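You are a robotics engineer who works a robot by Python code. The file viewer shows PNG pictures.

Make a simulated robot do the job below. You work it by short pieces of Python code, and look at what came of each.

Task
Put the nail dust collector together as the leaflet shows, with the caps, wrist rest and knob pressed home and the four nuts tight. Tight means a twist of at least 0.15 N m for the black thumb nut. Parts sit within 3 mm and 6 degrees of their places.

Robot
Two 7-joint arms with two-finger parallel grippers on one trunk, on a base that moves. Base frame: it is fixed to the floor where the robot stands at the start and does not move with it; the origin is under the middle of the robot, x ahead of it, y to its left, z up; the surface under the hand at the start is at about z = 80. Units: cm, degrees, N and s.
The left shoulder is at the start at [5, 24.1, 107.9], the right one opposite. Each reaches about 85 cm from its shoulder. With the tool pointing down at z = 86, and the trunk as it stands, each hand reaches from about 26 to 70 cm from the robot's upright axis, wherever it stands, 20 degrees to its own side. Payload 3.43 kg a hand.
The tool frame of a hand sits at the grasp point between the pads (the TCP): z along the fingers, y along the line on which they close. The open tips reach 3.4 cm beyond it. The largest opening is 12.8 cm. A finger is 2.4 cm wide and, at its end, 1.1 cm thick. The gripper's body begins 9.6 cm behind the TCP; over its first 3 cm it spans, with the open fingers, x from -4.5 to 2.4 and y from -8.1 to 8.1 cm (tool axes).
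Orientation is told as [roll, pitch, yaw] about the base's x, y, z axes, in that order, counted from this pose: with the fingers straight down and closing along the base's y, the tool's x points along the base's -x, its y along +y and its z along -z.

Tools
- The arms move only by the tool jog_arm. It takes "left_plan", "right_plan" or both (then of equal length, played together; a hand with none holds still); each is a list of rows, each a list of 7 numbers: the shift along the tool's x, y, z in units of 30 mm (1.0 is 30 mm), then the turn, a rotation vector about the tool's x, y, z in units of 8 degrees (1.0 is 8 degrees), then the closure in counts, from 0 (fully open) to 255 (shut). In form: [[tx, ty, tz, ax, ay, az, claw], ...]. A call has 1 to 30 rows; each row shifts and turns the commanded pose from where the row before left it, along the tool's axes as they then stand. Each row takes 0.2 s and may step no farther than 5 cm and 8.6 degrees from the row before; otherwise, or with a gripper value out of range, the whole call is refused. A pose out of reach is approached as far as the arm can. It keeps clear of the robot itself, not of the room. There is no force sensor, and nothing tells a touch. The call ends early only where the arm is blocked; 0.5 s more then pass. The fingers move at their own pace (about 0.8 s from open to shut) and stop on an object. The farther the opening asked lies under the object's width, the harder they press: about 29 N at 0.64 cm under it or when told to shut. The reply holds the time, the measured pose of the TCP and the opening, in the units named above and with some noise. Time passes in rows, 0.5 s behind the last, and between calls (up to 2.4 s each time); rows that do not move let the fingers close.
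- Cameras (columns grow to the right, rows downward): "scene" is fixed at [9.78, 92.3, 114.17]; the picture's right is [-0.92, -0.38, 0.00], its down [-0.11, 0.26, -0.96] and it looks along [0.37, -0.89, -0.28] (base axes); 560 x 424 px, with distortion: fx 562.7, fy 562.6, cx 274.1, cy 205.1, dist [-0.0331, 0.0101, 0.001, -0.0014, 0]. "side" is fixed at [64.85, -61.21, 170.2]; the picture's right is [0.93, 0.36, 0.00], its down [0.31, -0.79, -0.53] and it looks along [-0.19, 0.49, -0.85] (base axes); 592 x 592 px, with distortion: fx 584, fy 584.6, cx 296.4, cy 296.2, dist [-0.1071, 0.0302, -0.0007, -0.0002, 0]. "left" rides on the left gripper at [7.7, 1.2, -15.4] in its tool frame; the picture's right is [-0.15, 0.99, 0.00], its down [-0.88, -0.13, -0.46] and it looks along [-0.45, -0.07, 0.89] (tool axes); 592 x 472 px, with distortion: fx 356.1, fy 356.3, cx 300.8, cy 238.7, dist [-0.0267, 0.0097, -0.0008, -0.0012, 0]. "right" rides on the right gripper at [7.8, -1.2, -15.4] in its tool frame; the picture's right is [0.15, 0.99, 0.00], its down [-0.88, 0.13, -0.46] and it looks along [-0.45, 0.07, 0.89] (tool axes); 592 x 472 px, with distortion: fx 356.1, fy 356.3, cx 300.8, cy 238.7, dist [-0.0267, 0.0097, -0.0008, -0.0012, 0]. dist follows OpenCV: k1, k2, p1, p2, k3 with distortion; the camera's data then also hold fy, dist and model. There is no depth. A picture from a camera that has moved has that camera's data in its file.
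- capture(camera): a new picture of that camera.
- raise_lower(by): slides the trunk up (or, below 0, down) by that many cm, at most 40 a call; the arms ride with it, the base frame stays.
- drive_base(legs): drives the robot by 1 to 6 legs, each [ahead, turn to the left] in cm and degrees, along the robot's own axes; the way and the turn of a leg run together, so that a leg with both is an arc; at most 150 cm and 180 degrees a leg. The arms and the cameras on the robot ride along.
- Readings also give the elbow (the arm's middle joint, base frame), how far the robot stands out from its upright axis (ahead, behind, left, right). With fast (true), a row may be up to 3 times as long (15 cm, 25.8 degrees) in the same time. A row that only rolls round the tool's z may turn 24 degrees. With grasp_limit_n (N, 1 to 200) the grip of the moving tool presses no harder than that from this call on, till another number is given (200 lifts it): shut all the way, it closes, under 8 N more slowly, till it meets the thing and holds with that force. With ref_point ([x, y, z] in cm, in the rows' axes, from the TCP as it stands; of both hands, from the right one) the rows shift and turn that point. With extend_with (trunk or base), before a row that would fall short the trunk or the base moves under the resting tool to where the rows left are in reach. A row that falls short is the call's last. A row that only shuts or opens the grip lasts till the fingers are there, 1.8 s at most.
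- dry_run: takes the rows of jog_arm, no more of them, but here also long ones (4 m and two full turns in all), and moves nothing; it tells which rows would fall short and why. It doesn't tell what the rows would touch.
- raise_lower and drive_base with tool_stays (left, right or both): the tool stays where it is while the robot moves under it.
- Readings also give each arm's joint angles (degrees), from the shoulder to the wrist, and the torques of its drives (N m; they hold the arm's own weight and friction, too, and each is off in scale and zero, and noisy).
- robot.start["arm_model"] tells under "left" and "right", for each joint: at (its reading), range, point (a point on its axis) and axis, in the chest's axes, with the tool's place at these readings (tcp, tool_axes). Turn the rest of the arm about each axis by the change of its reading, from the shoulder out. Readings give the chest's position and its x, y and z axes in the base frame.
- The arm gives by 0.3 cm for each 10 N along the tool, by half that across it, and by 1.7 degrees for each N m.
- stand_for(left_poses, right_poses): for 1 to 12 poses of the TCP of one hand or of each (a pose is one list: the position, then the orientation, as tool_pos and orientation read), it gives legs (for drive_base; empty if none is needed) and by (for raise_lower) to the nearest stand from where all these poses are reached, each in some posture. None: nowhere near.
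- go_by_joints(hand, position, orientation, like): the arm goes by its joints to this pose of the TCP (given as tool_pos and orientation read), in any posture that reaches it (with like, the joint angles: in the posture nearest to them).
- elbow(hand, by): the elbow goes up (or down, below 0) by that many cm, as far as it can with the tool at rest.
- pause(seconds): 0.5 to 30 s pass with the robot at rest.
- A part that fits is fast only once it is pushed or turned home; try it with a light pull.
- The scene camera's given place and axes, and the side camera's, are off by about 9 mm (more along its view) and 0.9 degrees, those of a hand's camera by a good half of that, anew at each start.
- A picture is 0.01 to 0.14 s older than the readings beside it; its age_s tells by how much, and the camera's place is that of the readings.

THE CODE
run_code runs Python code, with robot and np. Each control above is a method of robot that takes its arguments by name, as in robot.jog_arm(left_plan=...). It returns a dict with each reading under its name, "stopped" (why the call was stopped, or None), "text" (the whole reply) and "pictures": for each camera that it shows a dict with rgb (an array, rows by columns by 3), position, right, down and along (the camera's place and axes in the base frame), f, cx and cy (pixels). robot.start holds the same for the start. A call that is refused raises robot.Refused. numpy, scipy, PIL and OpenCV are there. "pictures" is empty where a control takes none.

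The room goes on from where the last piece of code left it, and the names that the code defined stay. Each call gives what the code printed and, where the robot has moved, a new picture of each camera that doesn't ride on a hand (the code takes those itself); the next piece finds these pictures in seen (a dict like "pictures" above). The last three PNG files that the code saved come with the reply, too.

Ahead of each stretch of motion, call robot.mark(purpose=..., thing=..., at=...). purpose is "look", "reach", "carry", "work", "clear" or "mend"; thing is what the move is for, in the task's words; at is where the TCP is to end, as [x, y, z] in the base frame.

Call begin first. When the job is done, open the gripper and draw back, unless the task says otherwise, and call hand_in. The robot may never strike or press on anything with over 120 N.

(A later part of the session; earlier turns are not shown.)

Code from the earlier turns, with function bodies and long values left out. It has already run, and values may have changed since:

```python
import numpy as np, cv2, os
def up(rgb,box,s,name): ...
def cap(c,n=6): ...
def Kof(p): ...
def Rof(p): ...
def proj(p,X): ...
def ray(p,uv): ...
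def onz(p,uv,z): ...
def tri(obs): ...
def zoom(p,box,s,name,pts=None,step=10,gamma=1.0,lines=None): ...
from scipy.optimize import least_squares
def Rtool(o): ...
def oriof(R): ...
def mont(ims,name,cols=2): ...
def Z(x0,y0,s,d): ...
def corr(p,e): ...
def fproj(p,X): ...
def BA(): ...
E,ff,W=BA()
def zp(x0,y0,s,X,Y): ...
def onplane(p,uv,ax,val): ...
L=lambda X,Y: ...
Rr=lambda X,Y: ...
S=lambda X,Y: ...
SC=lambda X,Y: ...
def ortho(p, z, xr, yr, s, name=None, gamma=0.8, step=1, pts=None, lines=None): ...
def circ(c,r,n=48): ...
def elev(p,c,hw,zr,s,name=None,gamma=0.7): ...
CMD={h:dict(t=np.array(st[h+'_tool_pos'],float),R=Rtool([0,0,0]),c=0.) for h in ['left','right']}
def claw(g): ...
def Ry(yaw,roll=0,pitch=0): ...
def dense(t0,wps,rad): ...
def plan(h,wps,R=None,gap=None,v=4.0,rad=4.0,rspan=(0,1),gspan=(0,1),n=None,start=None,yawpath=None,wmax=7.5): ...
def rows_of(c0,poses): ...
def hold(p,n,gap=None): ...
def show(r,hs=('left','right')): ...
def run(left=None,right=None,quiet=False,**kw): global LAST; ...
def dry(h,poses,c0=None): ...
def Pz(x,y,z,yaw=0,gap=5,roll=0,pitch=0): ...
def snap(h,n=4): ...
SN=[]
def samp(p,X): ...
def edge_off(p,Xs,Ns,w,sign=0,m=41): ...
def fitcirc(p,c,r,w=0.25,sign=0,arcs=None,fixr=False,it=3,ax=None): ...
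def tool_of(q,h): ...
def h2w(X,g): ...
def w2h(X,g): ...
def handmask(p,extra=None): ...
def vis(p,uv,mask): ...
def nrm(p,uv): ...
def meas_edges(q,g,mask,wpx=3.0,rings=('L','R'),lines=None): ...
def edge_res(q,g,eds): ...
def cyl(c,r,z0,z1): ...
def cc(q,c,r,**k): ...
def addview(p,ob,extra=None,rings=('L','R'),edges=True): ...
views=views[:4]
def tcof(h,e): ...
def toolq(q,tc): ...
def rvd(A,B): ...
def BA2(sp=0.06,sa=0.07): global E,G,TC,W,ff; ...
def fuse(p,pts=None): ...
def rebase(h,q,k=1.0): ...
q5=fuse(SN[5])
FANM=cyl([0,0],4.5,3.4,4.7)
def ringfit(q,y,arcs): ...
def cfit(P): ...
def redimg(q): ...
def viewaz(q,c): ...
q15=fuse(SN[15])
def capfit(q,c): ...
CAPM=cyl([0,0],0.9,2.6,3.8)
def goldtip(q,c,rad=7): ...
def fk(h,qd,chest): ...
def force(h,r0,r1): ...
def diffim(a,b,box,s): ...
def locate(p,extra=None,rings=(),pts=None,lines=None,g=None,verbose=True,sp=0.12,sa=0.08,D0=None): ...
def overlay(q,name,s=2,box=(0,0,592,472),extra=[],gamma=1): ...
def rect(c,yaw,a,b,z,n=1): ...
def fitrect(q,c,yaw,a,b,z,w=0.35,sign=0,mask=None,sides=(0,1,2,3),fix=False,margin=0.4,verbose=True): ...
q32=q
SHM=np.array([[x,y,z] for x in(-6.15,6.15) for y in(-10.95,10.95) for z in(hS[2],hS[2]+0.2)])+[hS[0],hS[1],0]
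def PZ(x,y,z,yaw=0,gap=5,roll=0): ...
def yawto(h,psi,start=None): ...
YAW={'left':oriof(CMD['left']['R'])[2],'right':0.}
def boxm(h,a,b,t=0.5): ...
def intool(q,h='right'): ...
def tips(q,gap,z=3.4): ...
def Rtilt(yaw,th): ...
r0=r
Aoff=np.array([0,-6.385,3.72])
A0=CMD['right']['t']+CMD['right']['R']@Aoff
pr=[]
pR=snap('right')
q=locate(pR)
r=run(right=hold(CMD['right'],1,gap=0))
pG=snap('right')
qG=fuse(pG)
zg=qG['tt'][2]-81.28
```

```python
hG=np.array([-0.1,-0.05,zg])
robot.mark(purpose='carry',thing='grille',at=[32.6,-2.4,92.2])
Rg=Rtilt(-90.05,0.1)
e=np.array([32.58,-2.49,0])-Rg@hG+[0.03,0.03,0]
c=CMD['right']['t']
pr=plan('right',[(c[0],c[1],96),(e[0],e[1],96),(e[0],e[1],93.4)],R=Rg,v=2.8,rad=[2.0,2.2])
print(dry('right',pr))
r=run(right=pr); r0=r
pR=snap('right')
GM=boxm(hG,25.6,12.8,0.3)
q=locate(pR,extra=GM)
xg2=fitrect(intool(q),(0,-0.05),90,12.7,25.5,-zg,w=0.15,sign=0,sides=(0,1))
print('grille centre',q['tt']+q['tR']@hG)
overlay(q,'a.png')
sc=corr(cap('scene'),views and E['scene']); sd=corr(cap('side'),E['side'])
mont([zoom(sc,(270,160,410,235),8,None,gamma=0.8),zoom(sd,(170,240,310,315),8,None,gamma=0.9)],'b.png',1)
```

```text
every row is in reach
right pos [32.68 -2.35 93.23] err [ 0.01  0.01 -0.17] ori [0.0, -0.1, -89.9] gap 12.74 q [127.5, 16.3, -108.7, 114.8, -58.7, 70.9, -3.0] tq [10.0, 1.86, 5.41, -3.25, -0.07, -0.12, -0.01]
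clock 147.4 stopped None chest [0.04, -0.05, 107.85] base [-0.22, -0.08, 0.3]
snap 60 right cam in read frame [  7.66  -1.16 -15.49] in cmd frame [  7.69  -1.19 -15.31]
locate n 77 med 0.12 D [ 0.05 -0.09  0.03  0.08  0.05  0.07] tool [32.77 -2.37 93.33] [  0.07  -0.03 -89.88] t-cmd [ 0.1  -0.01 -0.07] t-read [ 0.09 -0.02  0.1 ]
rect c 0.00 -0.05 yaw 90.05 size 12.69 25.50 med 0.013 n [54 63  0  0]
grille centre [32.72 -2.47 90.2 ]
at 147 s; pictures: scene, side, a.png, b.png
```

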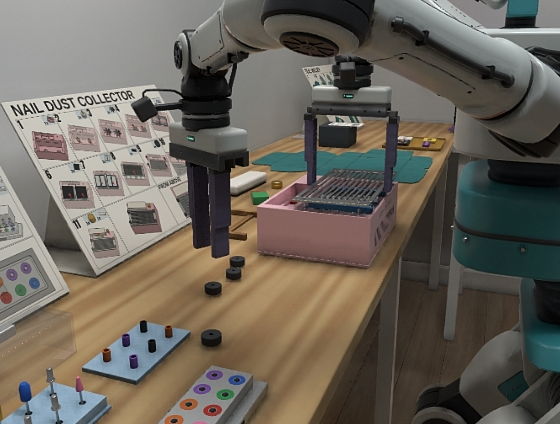

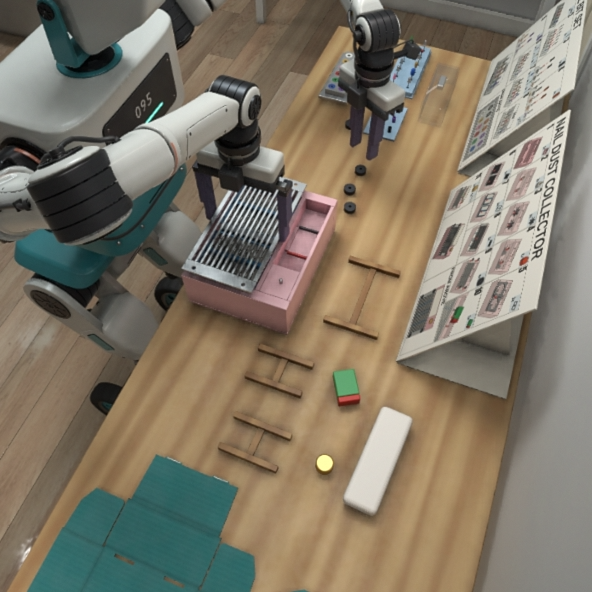

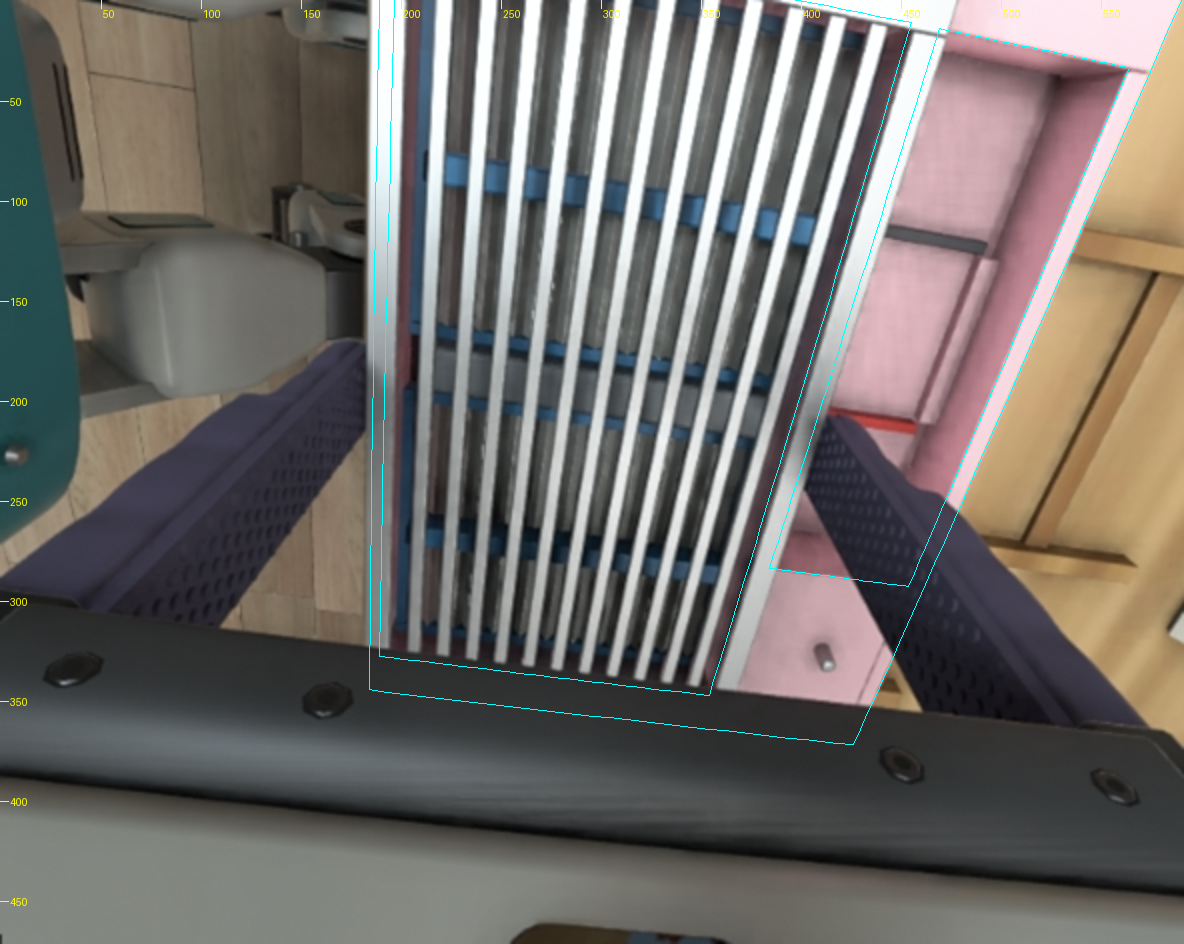

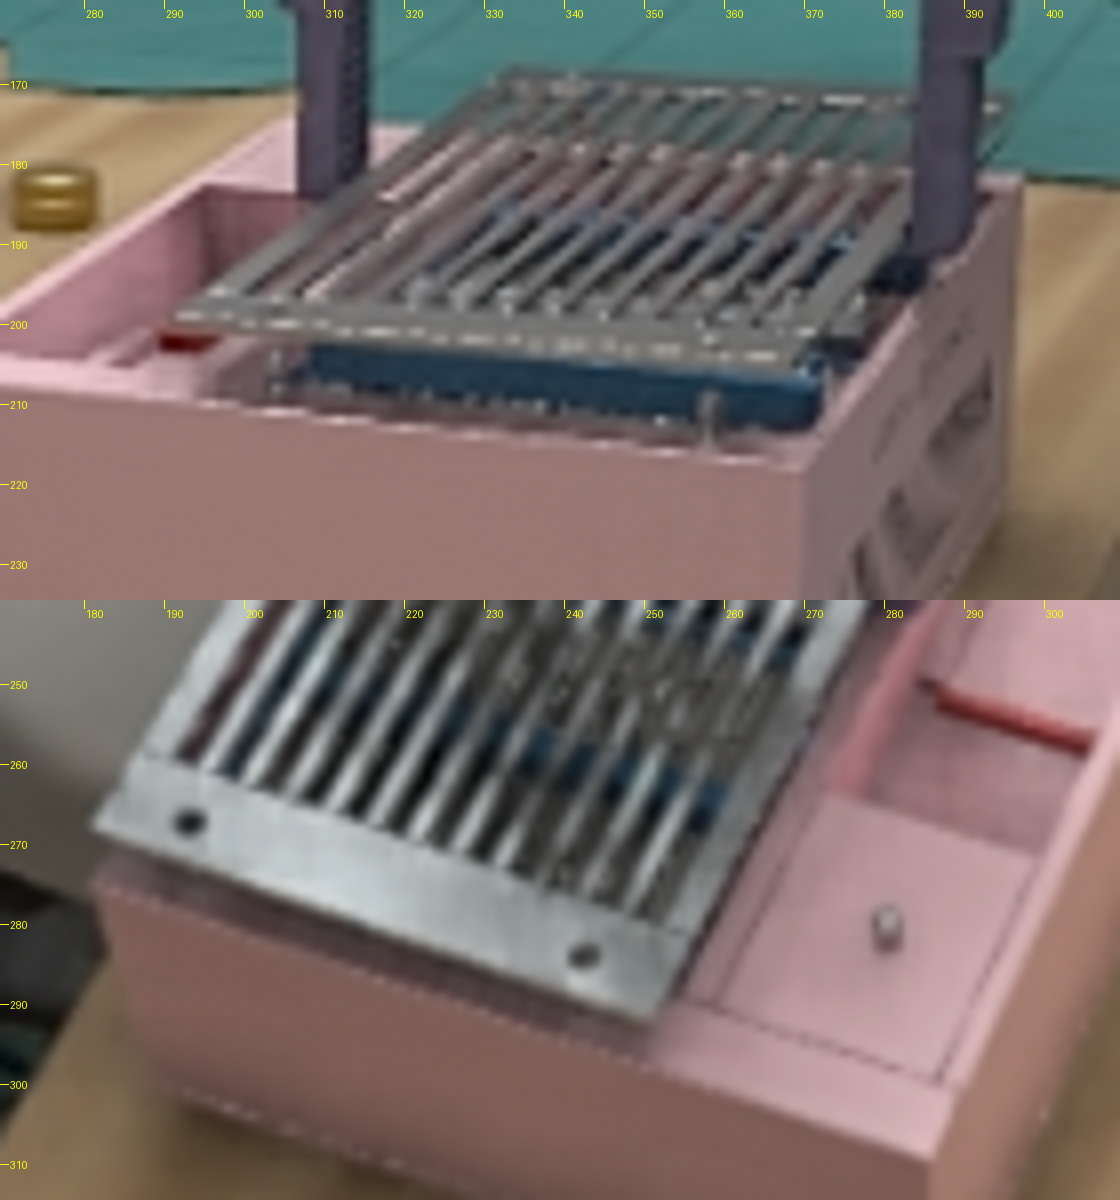

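```python
qs=views[3]['q']; sd=dict(qs,rgb=sd['rgb']); sc=dict(views[0]['q'],rgb=sc['rgb'])
for c in[(28.2,-14.4),(37.2,-14.4)]: print('hole (side)',fitcirc(sd,[c[0],c[1],90.2],0.35,sign=1,w=0.3,fixr=True))
# stud axes from silhouettes in many close views
LOC={}
for i in(3,7,11,17,22,28,34,36,26,42,47,48,49,50,51,54,55): LOC[i]=locate(SN[i],verbose=False,extra=None if i in(36,26,42,47,48,49,51,55) else FANM if i in(11,17) else CAPM if i in(22,28,3,7) else SHM if i==34 else boxm(np.array([0,0,3.9]),12.1,10,0.6))
def capsule_pts(q,c,r,z0,z1):
    """silhouette points of an upright round-topped pin, with outward normals (3D)"""
    d=np.array([c[0],c[1],z1])-q['position']; d/=np.linalg.norm(d)
    s=np.cross(d,[0,0,1]); s/=np.linalg.norm(s); u=np.cross(s,d)
    if u[2]<0: u=-u
    X=[];N=[]
    for z in np.linspace(z0+0.1,z1,6):
        for sg in(-1,1): X.append(np.array([c[0],c[1],z])+sg*s*r); N.append(sg*s)
    for a in np.radians(np.arange(15,170,15)):
        n=np.cos(a)*s+np.sin(a)*u; X.append(np.array([c[0],c[1],z1])+n*r); N.append(n)
    return np.array(X),np.array(N)
def redness(q):
    a=q['rgb'].astype(float); v=(a[...,0]-a[...,1])/(a[...,0]+a[...,1]+8)*900+40
    p=dict(q); p['rgb']=np.repeat(np.clip(v,0,255)[...,None],3,2); return p
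def fitpin(c,qs_,z0=88.44,z1=89.2,r=0.25):
    x=np.array([c[0],c[1],z1,r])
    for it in range(4):
        A=[];b=[];used=[]
        for i,q in qs_.items():
            if ((np.array([x[0],x[1],z1])-q['position'])@q['along'])<5: continue
            X,N=capsule_pts(q,x[:2],x[3],z0,x[2]); uv=fproj(q,X)
            if not (np.isfinite(uv).all() and vis(q,uv,handmask(q)).all()): continue
            o,s=edge_off(redness(q),X,N,0.13,1); ok=s>3; used.append(i)
            top=np.arange(len(X))>=12
            A.append(np.c_[N[:,0],N[:,1],N[:,2]*top,np.ones(len(X))][ok]); b.append(o[ok])
        A=np.concatenate(A);b=np.concatenate(b)
        d=least_squares(lambda d:A@d-b,np.zeros(4),loss='cauchy',f_scale=0.02).x; x+=d
    return x,np.median(np.abs(A@d-b)).round(3),used
ST={}
for n in['Snl','Sfl','Snr','Sfr','KP']:
    x,e,u=fitpin(W[n],LOC); ST[n]=x; print(n,x,e,u)
```

```text
hole (side) (array([ 28.09, -14.17,  90.2 ]), np.float64(0.35), 0.020049051985456902, 1.0)
hole (side) (array([ 37.16, -14.27,  90.2 ]), np.float64(0.35), 0.023200464601471276, 0.9166666666666666)
Snl [28.11  9.4  89.35  0.21] 0.009 [7, 17, 28, 34, 36, 42, 50, 51]
Sfl [37.09  9.4  89.34  0.19] 0.01 [17, 28, 34, 36, 26, 42, 47, 54, 55]
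Snr [ 28.1  -14.36  89.33   0.21] 0.01 [3, 11, 22, 34, 36, 47, 48, 49, 54, 55]
Sfr [ 37.11 -14.39  89.26   0.18] 0.013 [17, 28, 34, 36, 47, 54, 55]
Traceback (most recent call last):
  File "code69", line 37, in <module>
    x,e,u=fitpin(W[n],LOC); ST[n]=x; print(n,x,e,u)
          ~~~~~~^^^^^^^^^^
  File "code69", line 32, in fitpin
    A=np.concatenate(A);b=np.concatenate(b)
ValueError: need at least one array to concatenate
at 147 s; pictures: none, as the robot has not moved
```

```python
STUD={'nl':np.array([28.10,9.40]),'fl':np.array([37.10,9.40]),'nr':np.array([28.10,-14.38]),'fr':np.array([37.10,-14.39])}
pts=[fproj(qs,np.r_[STUD[k],z])[0] for k in('nr','fr') for z in(88.44,89.3,90.2)]
a=zoom(qs,(180,255,260,300),14,None,pts=pts,step=5); b=zoom(sd,(180,255,260,300),14,None,pts=pts,step=5)
mont([a,b],'a.png',1)
pts=[fproj(sc,np.r_[STUD[k],z])[0] for k in STUD for z in(88.44,89.3,90.2)]
pts+=[fproj(sc,[32.72+sx*6.36,-2.47+sy*12.75,90.2])[0] for sx in(-1,1) for sy in(-1,1)]
mont([zoom(views[0]['q'],(285,160,405,225),10,None,pts=pts,gamma=0.8),zoom(sc,(285,160,405,225),10,None,pts=pts,gamma=0.8)],'b.png',1)
```

```text
at 147 s; pictures: a.png, b.png
```

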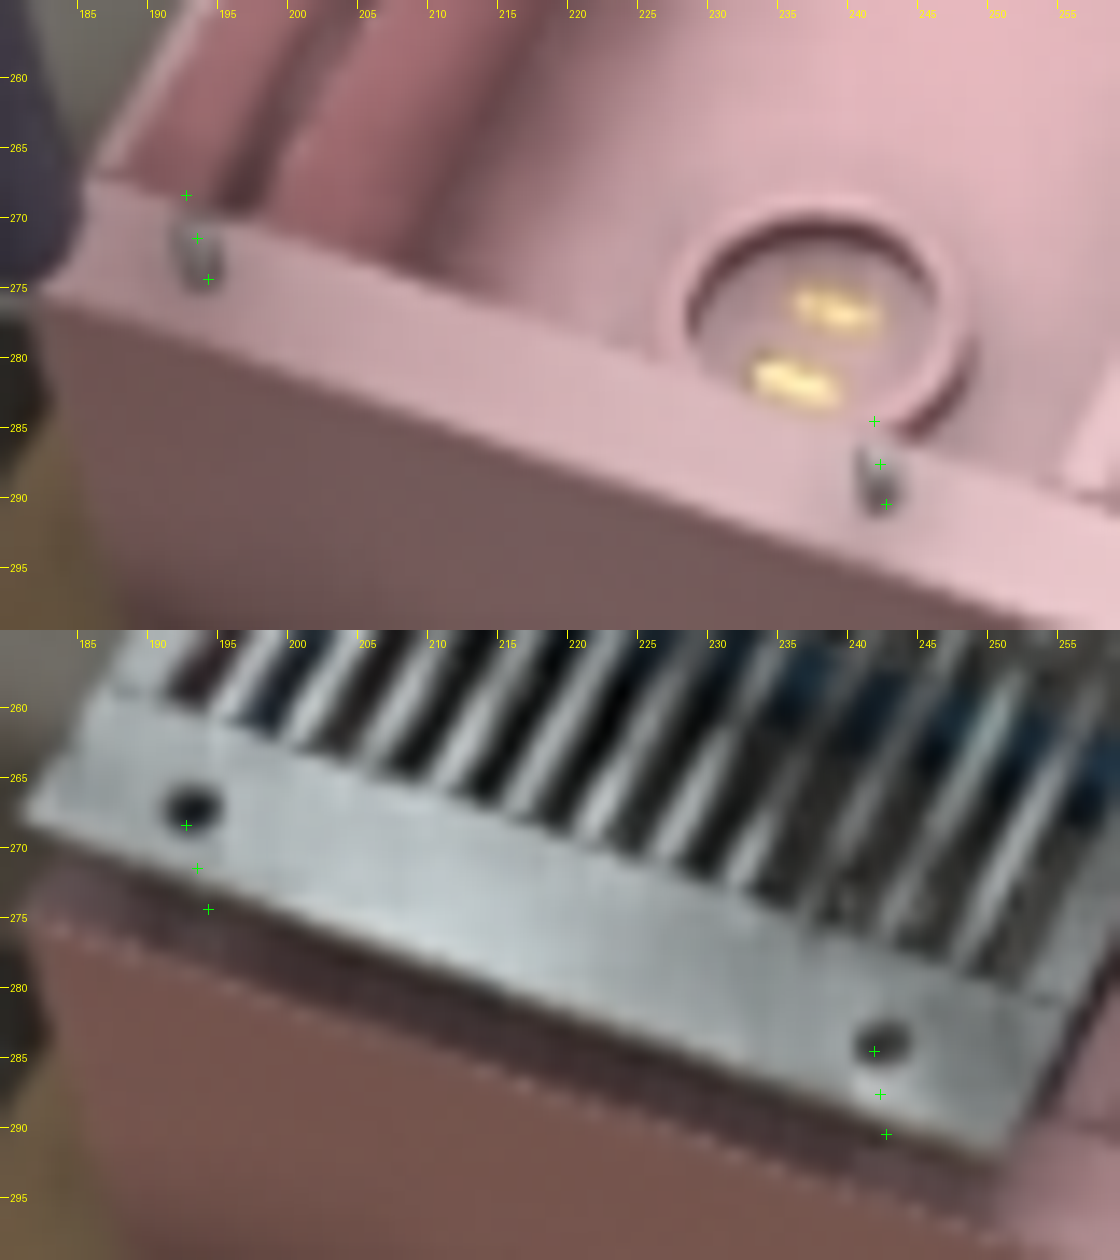

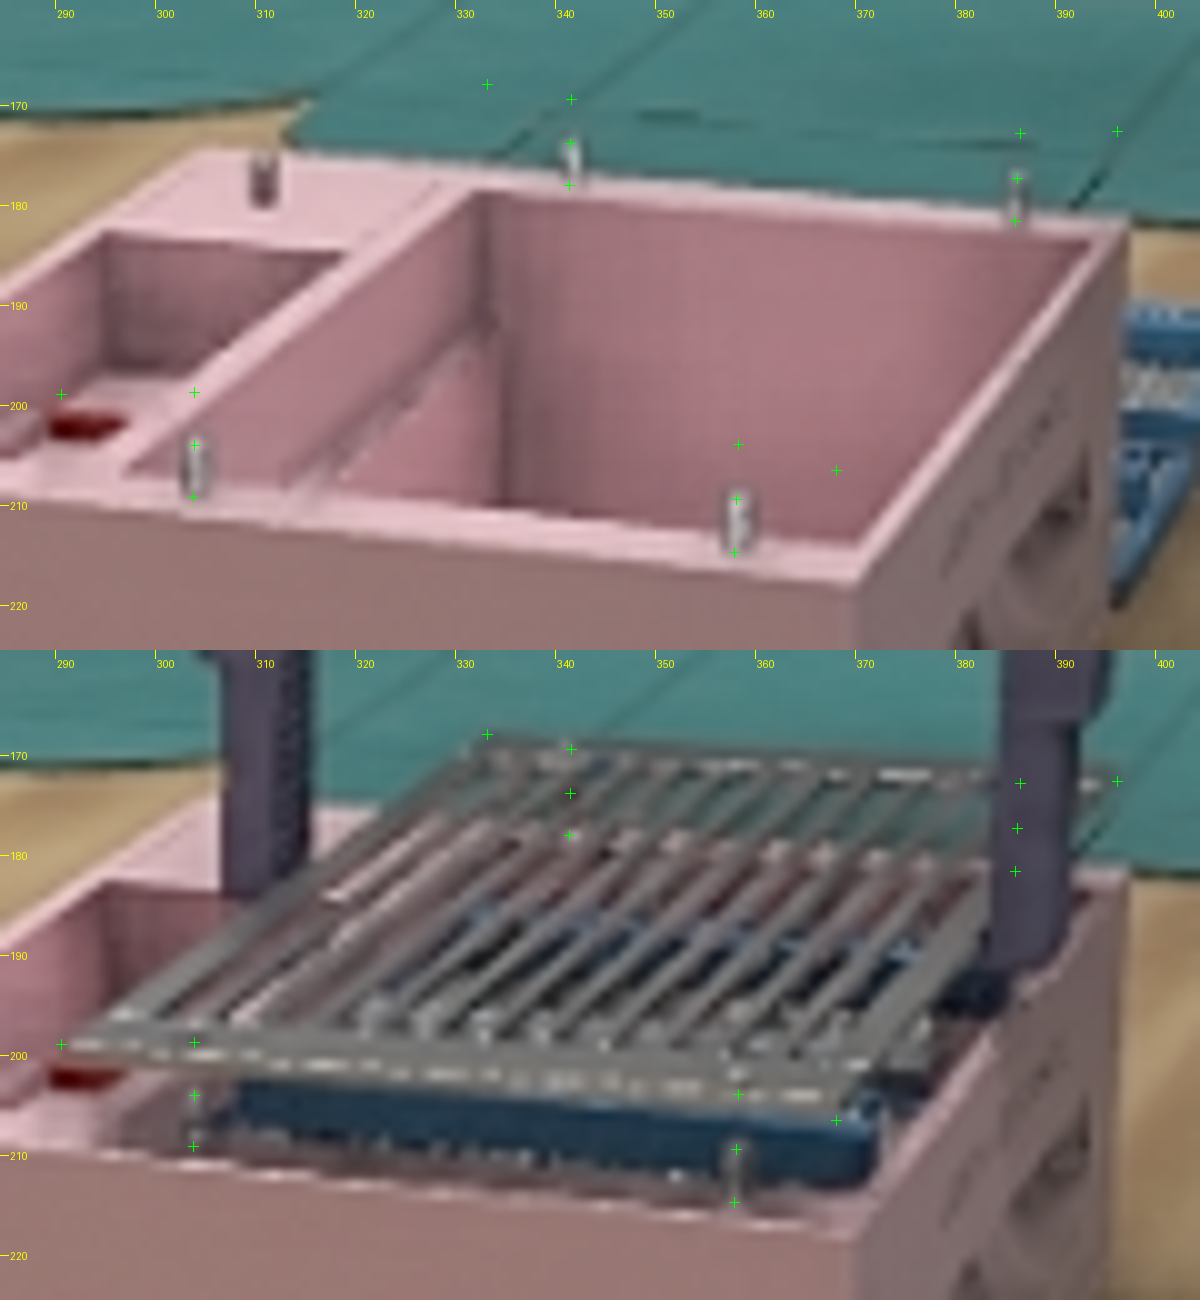

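```python
C0=CMD['right']['t']+CMD['right']['R']@hG
Rg=Rtilt(-90.22,-1.2)
def at(C,R): return dict(t=np.array(C)-R@hG,R=R,c=255)
Rh=Rtilt(-90.15,-0.6)
pr=[at(C0+[-0.07,-0.02,-0.1],Rh),at(C0+[-0.13,-0.035,-0.25],Rg)]+[at(C0+[-0.13,-0.035,-d],Rg) for d in(0.4,0.65,0.9,1.1,1.2)]
r=run(right=pr); print('F',force('right',r0,r))
pR=snap('right'); q=locate(pR,extra=GM)
print('grille centre',q['tt']+q['tR']@hG)
sd=dict(qs,rgb=cap('side')['rgb']); sc=dict(views[0]['q'],rgb=cap('scene')['rgb'])
mont([zoom(sc,(280,160,410,225),9,None,gamma=0.8),zoom(sd,(175,245,305,310),9,None,gamma=0.9)],'b.png',1)
mont([diffim(pG,pR,(0,0,592,472),1.5)],'a.png',1)
```

```text
right pos [32.49 -2.62 92.26] err [ 0.03 -0.22  0.06] ori [1.1, -0.1, -89.8] gap 12.74 q [128.0, 15.6, -110.3, 116.6, -60.3, 68.3, -1.5] tq [9.09, 1.64, 5.28, -3.25, 0.11, 0.01, 0.01]
clock 149.1 stopped None chest [0.02, -0.05, 107.84] base [-0.22, -0.08, 0.3]
F [0.69 0.4  0.74]
snap 61 right cam in read frame [  7.91  -1.13 -15.4 ] in cmd frame [  7.7   -1.13 -15.45]
locate n 100 med 0.14 D [ 0.03 -0.08  0.04  0.    0.04  0.04] tool [32.58 -2.42 92.27] [  1.14  -0.07 -89.82] t-cmd [ 0.11 -0.02  0.07] t-read [0.09 0.2  0.01]
grille centre [32.59 -2.52 89.14]
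at 149 s; pictures: scene, side, b.png, a.png
```

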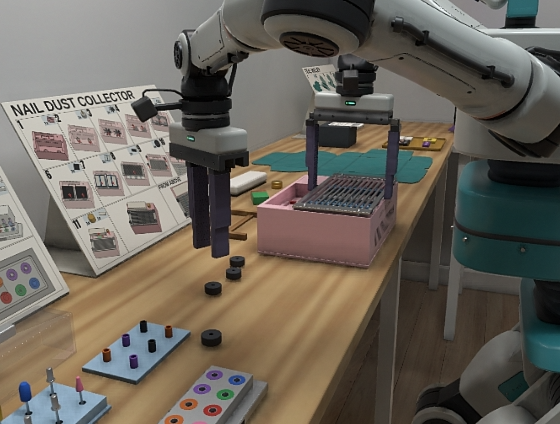

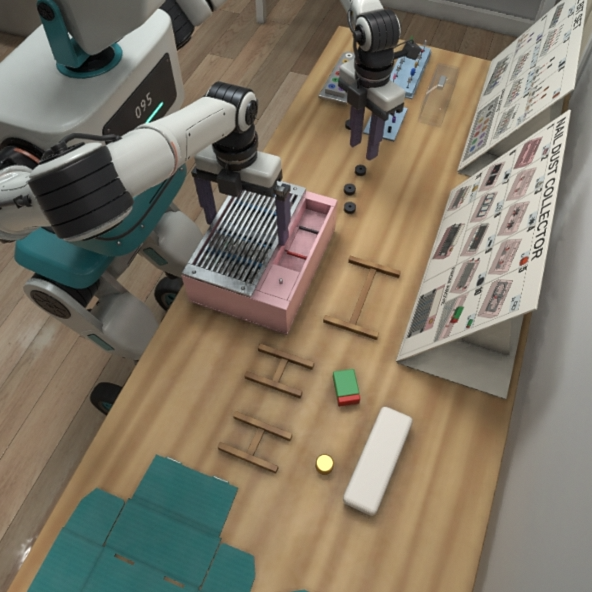

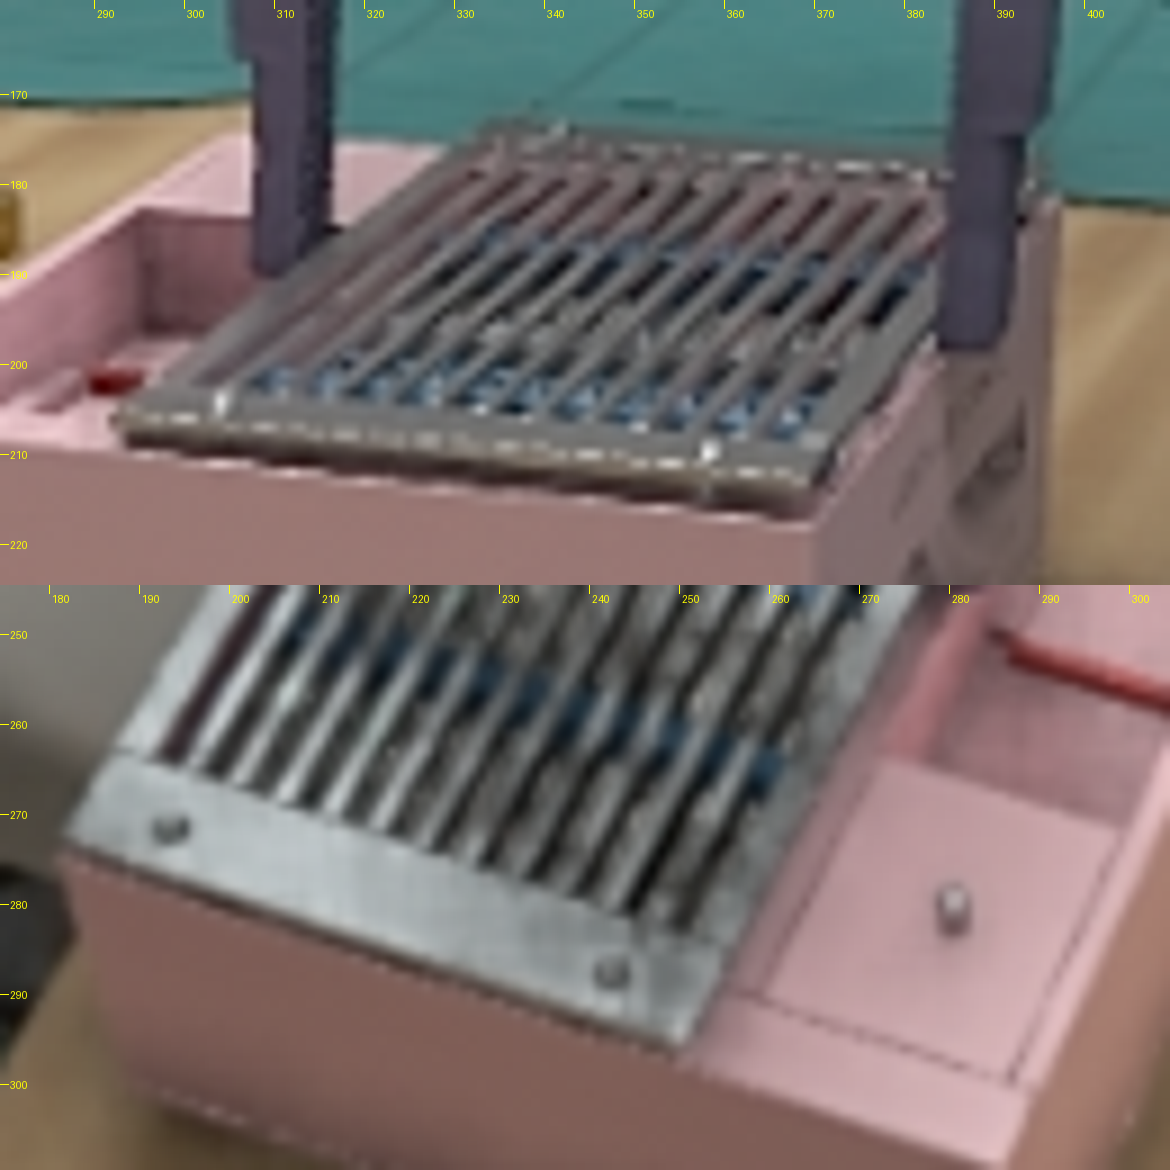

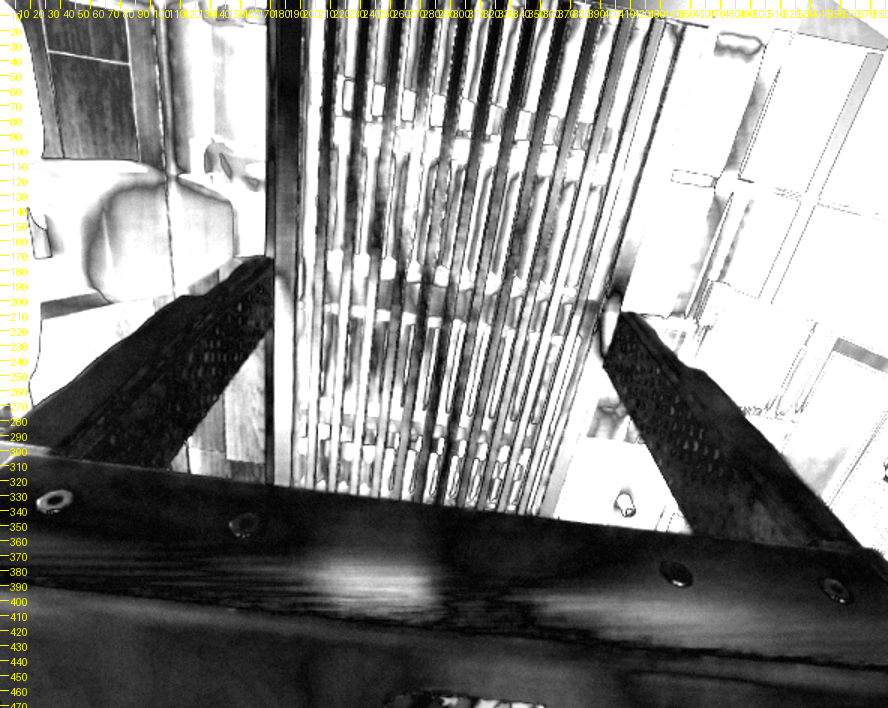

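```python
C0=CMD['right']['t']+CMD['right']['R']@hG
pr=[at(C0+[0,0,-0.18],Rtilt(-90.22,-0.7)),at(C0+[0,0,-0.36],Rtilt(-90.22,-0.2))]
pr+=[dict(pr[-1],c=0)]
r=run(right=pr); print('F',force('right',r0,r))
pR=snap('right'); q=locate(pR,extra=GM)
sd=dict(qs,rgb=cap('side')['rgb']); sc=dict(views[0]['q'],rgb=cap('scene')['rgb'])
mont([zoom(sc,(280,160,410,225),9,None,gamma=0.8),zoom(sd,(175,245,305,310),9,None,gamma=0.9)],'b.png',1)
mont([zoom(pR,(150,140,230,260),7,None,gamma=0.7),zoom(pR,(370,170,450,290),7,None,gamma=0.7)],'a.png')
```

```text
right pos [32.57 -2.53 92.11] err [ 0.05 -0.13  0.27] ori [0.0, -0.1, -89.9] gap 12.81 q [127.1, 15.7, -110.3, 115.6, -59.7, 68.9, -2.6] tq [8.17, -0.27, 3.58, -1.62, -0.14, -0.38, 0.18]
clock 150.2 stopped None chest [0.0, -0.06, 107.84] base [-0.22, -0.08, 0.3]
F [-0.07 -1.08  9.24]
snap 62 right cam in read frame [  7.82  -1.14 -15.49] in cmd frame [  7.71  -1.07 -15.75]
locate n 101 med 0.12 D [ 0.05 -0.1   0.12  0.01 -0.03  0.05] tool [32.66 -2.43 92.14] [  0.    -0.06 -89.94] t-cmd [ 0.14 -0.03  0.3 ] t-read [0.09 0.1  0.03]
at 150 s; pictures: scene, side, b.png, a.png
```

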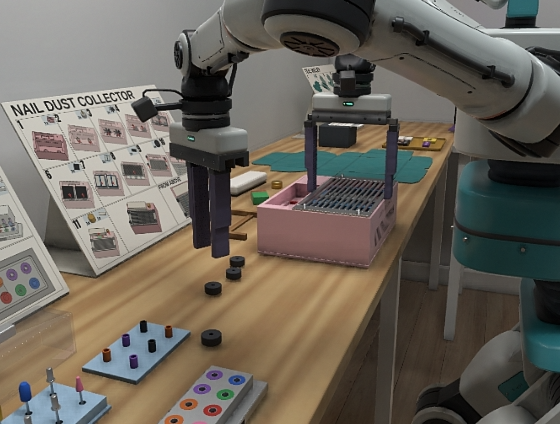

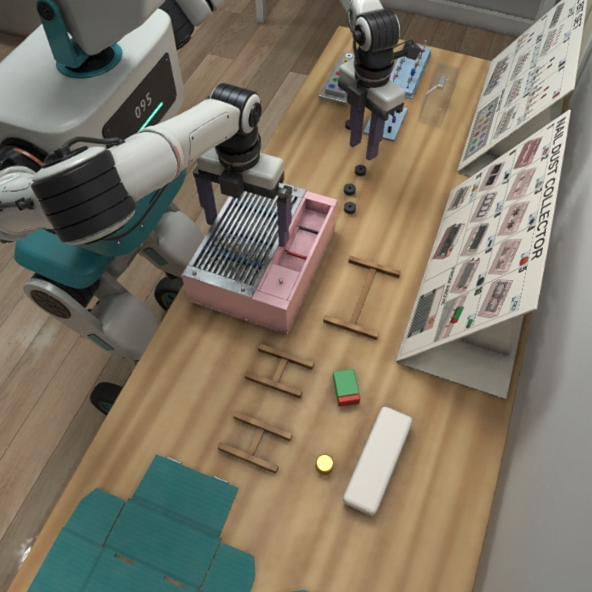

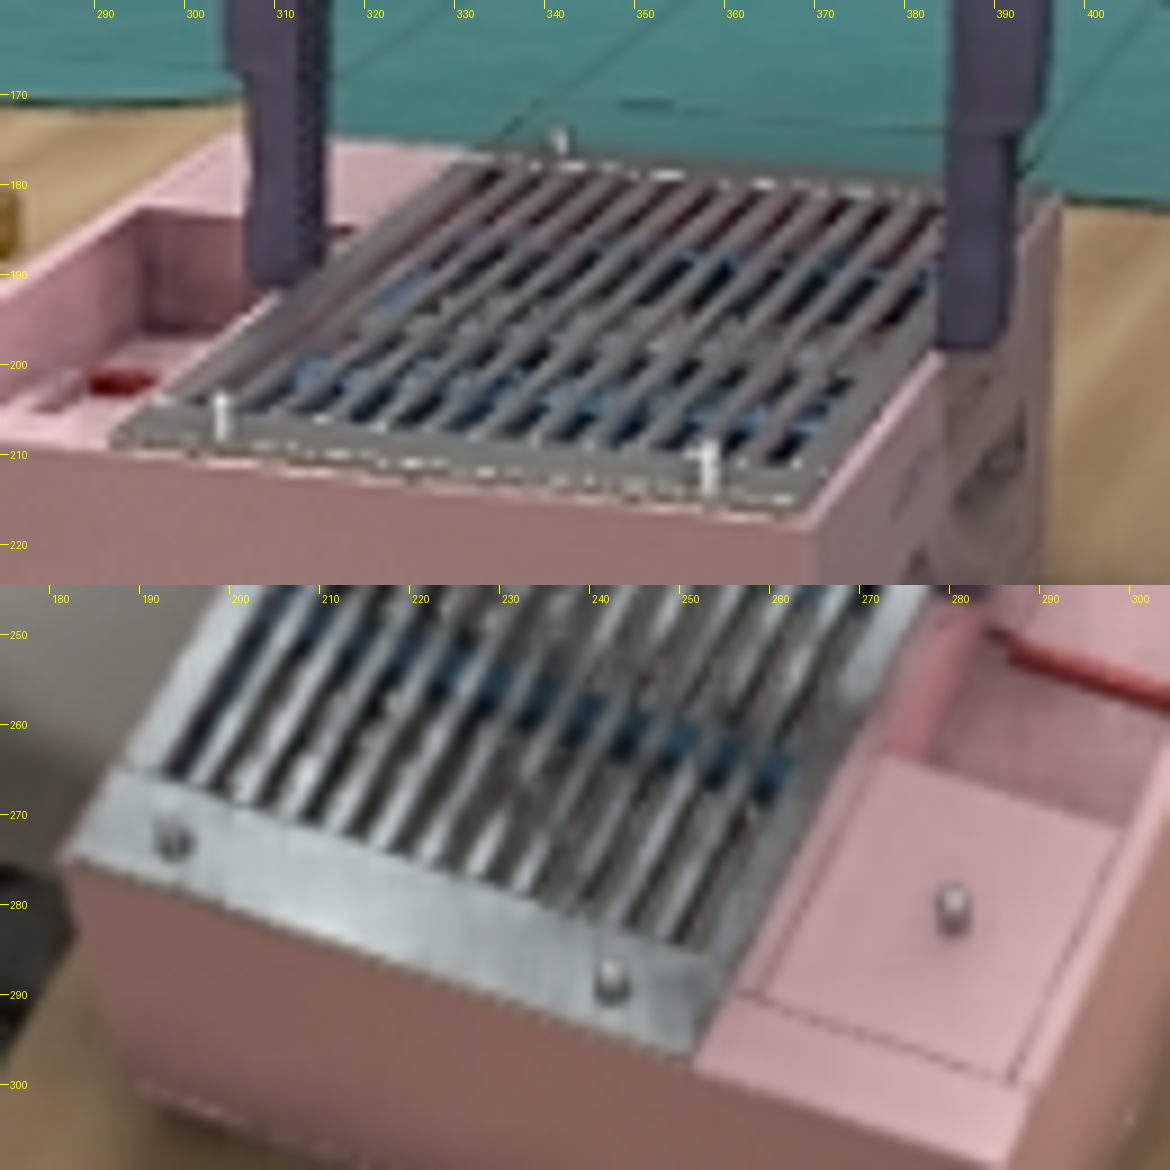

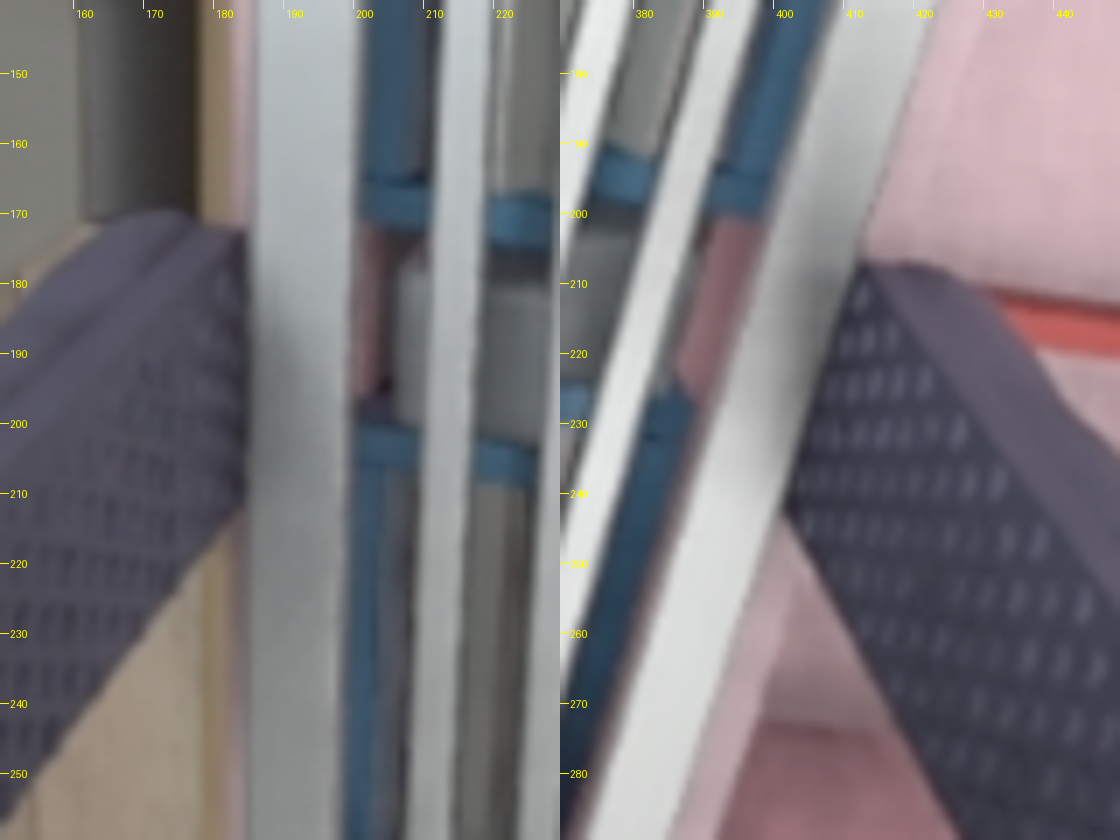

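```python
a=views[2]['q'];b=views[7]['q'];s_=views[3]['q'];l=views[1]['q']
SS=lambda X,Y:zp(300,355,6,X,Y)
cor=[tri([(a,zp(80,30,4,717,1020)),(s_,SS(200,101)),(l,L(331,1063)),(b,zp(0,0,2,787,599))]),
     tri([(a,zp(80,30,4,754,1088)),(s_,SS(326,85)),(b,zp(0,0,2,801,629))]),
     tri([(a,zp(80,30,4,619,1135)),(s_,SS(361,263)),(b,zp(0,0,2,727,651))]),
     tri([(a,zp(80,30,4,580,1064)),(s_,SS(231,281)),(l,L(240,1143)),(b,zp(0,0,2,711,618))])]
for c in cor: print(c)
B=np.array([c[0] for c in cor]); print(B.mean(0),np.linalg.norm(B[0]-B[1]),np.linalg.norm(B[1]-B[2]),np.degrees(np.arctan2(*(B[1]-B[0]+B[2]-B[3])[1::-1])))
for z in(82.0,82.5): fitrect(s_,(67.3,-29.5),0,5.5,17,z,w=0.8,sign=-1,margin=1)
mont([ortho(s_,82.2,(62,73),(-41,-18),45),elev(views[0]['q'],(67.3,-21.5),7,(78,86),74)],'a.png',1)
```

```text
(array([ 55.24, -19.74,  81.66]), [array([-0.7,  0.8]), array([0.4, 0. ]), array([-0.2,  1.2]), array([ 1. , -2.4])])
(array([ 58.21, -17.95,  81.35]), [array([0.3, 0.6]), array([-0.2,  0.1]), array([-0.1, -0.4])])
(array([ 60.8 , -22.77,  81.67]), [array([ 0. , -0.1]), array([-0.1,  0.1]), array([0.1, 0.2])])
(array([ 57.81, -24.48,  81.64]), [array([-0.5,  0.1]), array([0.7, 0.3]), array([-0.5,  0.6]), array([ 1.1, -1.2])])
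[ 58.01 -21.24  81.58] 3.485477099436802 5.475653699557468 30.515672143809436
rect c 66.61 -30.29 yaw -4.09 size 5.23 17.00 med 0.008 n [60 60 13  0]
rect c 66.60 -30.37 yaw -4.09 size 5.20 17.00 med 0.008 n [59 60 13  0]
at 150 s; pictures: a.png
```

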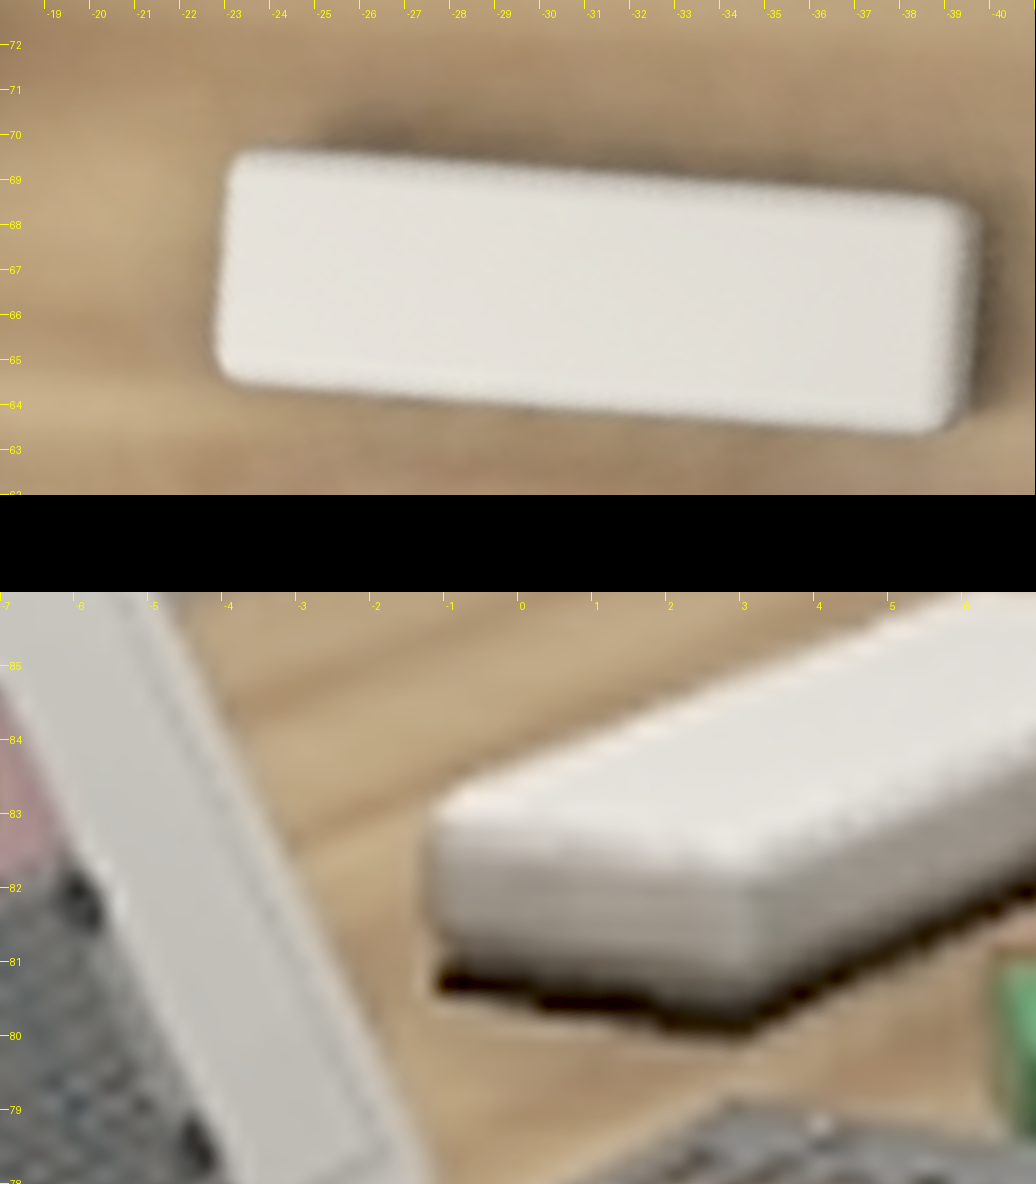

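```python
q38=fuse(SN[38]); q20=locate(SN[20],verbose=False); q0n=views[4]['q']; q2n=views[5]['q']
VN={'N1':[q20,q32,LOC[17],LOC[28],LOC[34],LOC[50],LOC[51]],'N2':[q20,LOC[26],LOC[17],LOC[28],LOC[34],LOC[50],LOC[51]],'N3':[q0n,q2n,q38,LOC[50],LOC[51],views[1]['q']],'N4':[q0n,q2n,q38,q5,q15,views[1]['q']]}
NUT={}
for n,vs in VN.items():
    ob=[(qq,cc(qq,W[n],0.28,sign=1,w=0.3)) for qq in vs]
    X,e=tri(ob); NUT[n]=X; print(n,X,np.abs(e).max(1))
def polyfit(q,c,r=1.2,arcs=None,w=0.2):
    a=np.radians(np.arange(0,360,2.) if arcs is None else np.concatenate([np.arange(x,y,2.) for x,y in arcs])); N=np.c_[np.cos(a),np.sin(a),0*a]
    o,s=edge_off(q,np.array(c)+r*N,N,w,0); ok=s>2; best=None
    for ph in np.arange(0,30,1.0):
        f=1/np.cos(np.radians((np.degrees(a)-ph+15)%30-15))
        A=np.c_[N[:,:2],f][ok]; s_=least_squares(lambda x:A@x-(o[ok]+r),[0,0,r],loss='cauchy',f_scale=0.015)
        if best is None or s_.cost<best[0]: best=(s_.cost,ph,s_.x)
    return best
for n,qq in(('N1',q32),('N2',q20),('N3',q38),('N3',q2n),('N4',q38),('N4',q2n)):
    c=fitcirc(qq,NUT[n],0.28,sign=1,w=0.3)[0]; a=viewaz(qq,c); print(n,c,polyfit(qq,c,arcs=[(a-85,a+85)]))
mont([ortho(q32,81.1,(44,48.5),(13.7,18.2),130,gamma=0.5),ortho(q38,81.1,(42.9,47.4),(24.5,29),130,gamma=0.5),zoom(SN[5],(315,260,370,315),10,None,gamma=0.5),elev(views[0]['q'],NUT['N4'],2.2,(78.5,82.5),130,gamma=0.5)],'a.png')
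```

```text
fuse tool [45.14 26.72 89.99] [   0.     -0.16 -119.95] t-cmd [ 0.04  0.02 -0.01]
N1 [46.27 15.98 81.09] [0.7 0.7 0.1 0.2 0.2 0.1 0.2]
numpy/_core/fromnumeric.py:3860: RuntimeWarning: Mean of empty slice.
  return _methods._mean(a, axis=axis, dtype=dtype,
numpy/_core/_methods.py:144: RuntimeWarning: invalid value encountered in scalar divide
  ret = ret.dtype.type(ret / rcount)
N2 [44.72 20.79 81.04] [0.4 0.3 0.1 0.3 0.1 0.1 0.1]
N3 [45.05 26.68 81.18] [0.4 0.4 0.6 0.1 0.3 0.3]
N4 [38.61 39.59 81.18] [0.2 0.7 1.1 1.2 0.3 0.3]
N1 [46.27 16.01 81.09] (np.float64(0.0007296412316136053), np.float64(15.0), array([0.01, 0.  , 1.21]))
N2 [44.72 20.79 81.04] (np.float64(0.0018852427155628126), np.float64(6.0), array([0.26, 0.06, 1.22]))
N3 [45.   26.67 81.18] (np.float64(0.002120832436654708), np.float64(13.0), array([-0.  , -0.01,  1.21]))
N3 [45.02 26.7  81.18] (np.float64(0.006160662122543039), np.float64(13.0), array([-0.01, -0.  ,  1.2 ]))
N4 [38.55 39.56 81.18] (np.float64(0.0010959324887129785), np.float64(21.0), array([ 0.  , -0.01,  1.21]))
N4 [38.6  39.56 81.18] (np.float64(0.0009709059636275138), np.float64(21.0), array([-0.  , -0.01,  1.2 ]))
at 150 s; pictures: a.png
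```

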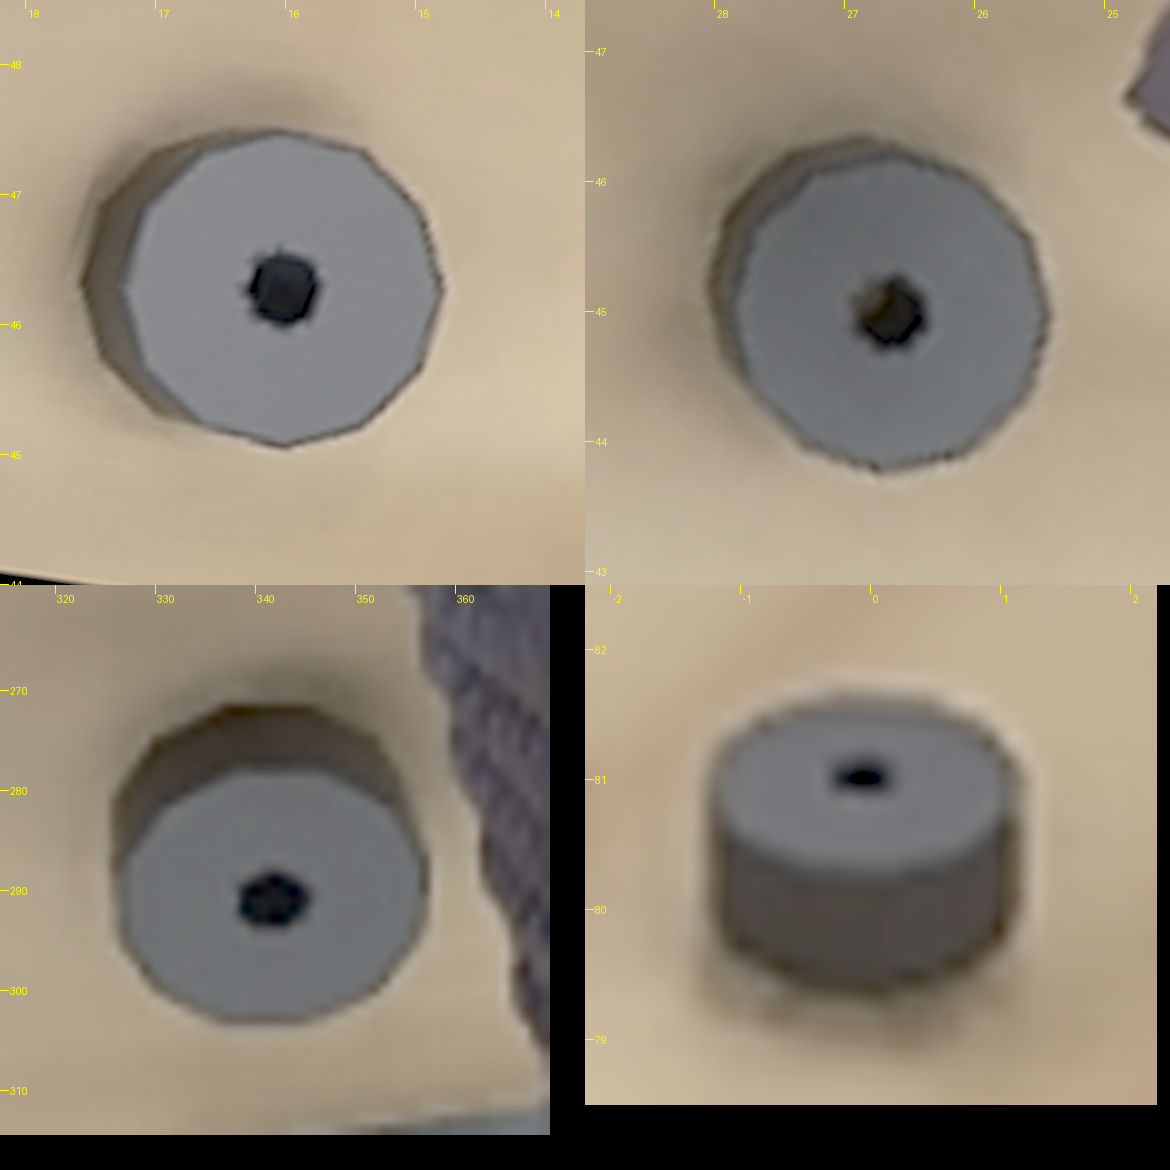

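```python
robot.mark(purpose='clear',thing='grille',at=[52,-38,100])
c=CMD['right']['t']
pr=plan('right',[c+[0,0,0.55],c+[0,0,1.3]],n=3,rad=0.2)
run(right=pr,quiet=True)
c=CMD['right']['t']
robot.mark(purpose='reach',thing='first thumb nut',at=[45.03,26.68,83.7])
pr=plan('right',[(c[0],c[1],98),(52,-38,100)],R=Ry(15),n=19,rad=4,rspan=(0.05,1),gap=7.2,gspan=(0.15,0.6))
pl=plan('left',[(45.0,26.68,85.2)],R=Ry(253),n=8)
pl=[dict(CMD['left'])]*11+pl
r=run(pl,pr); YAW['left']=253
pL=snap('left'); q=fuse(pL)
c=fitcirc(q,NUT['N3']*[1,1,0]+[0,0,81.08],0.28,sign=1,w=0.3)[0]; a=viewaz(q,c); print(c,c-q['tt'],polyfit(q,c,arcs=[(a-50,a+50),(a+130,a+230)]),oriof(q['tR']))
zoom(pL,(250,160,350,260),8,'a.png',gamma=0.6)
```

```text
left pos [45.13 26.71 85.14] err [ 0.13  0.03 -0.06] ori [-0.1, 0.0, -107.1] gap 3.81 q [116.1, 50.6, -122.7, 105.1, -76.9, 74.7, 121.1] tq [12.73, -2.4, 7.68, -1.02, -0.02, -0.08, -0.01]
right pos [ 51.87 -38.09  99.91] err [-0.13 -0.09 -0.09] ori [0.0, -0.1, 15.2] gap 7.21 q [108.7, 51.9, -90.5, 73.4, -82.9, 106.8, -172.6] tq [12.7, -2.58, 5.59, -0.3, 0.01, -0.11, 0.12]
clock 155.5 stopped None chest [0.03, 0.02, 107.93] base [-0.22, -0.08, 0.3]
snap 63 left cam in read frame [  7.73   1.17 -15.26] in cmd frame [  7.8    1.33 -15.2 ]
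fuse tool [45.15 26.66 85.14] [  -0.1    -0.07 -107.03] t-cmd [ 0.15 -0.02 -0.06]
[45.   26.65 81.08] [-0.15 -0.01 -4.06] (np.float64(0.0027291168223199194), np.float64(13.0), array([-0.01, -0.03,  1.18])) [  -0.1    -0.07 -107.03]
at 155 s; pictures: scene, side, a.png
```

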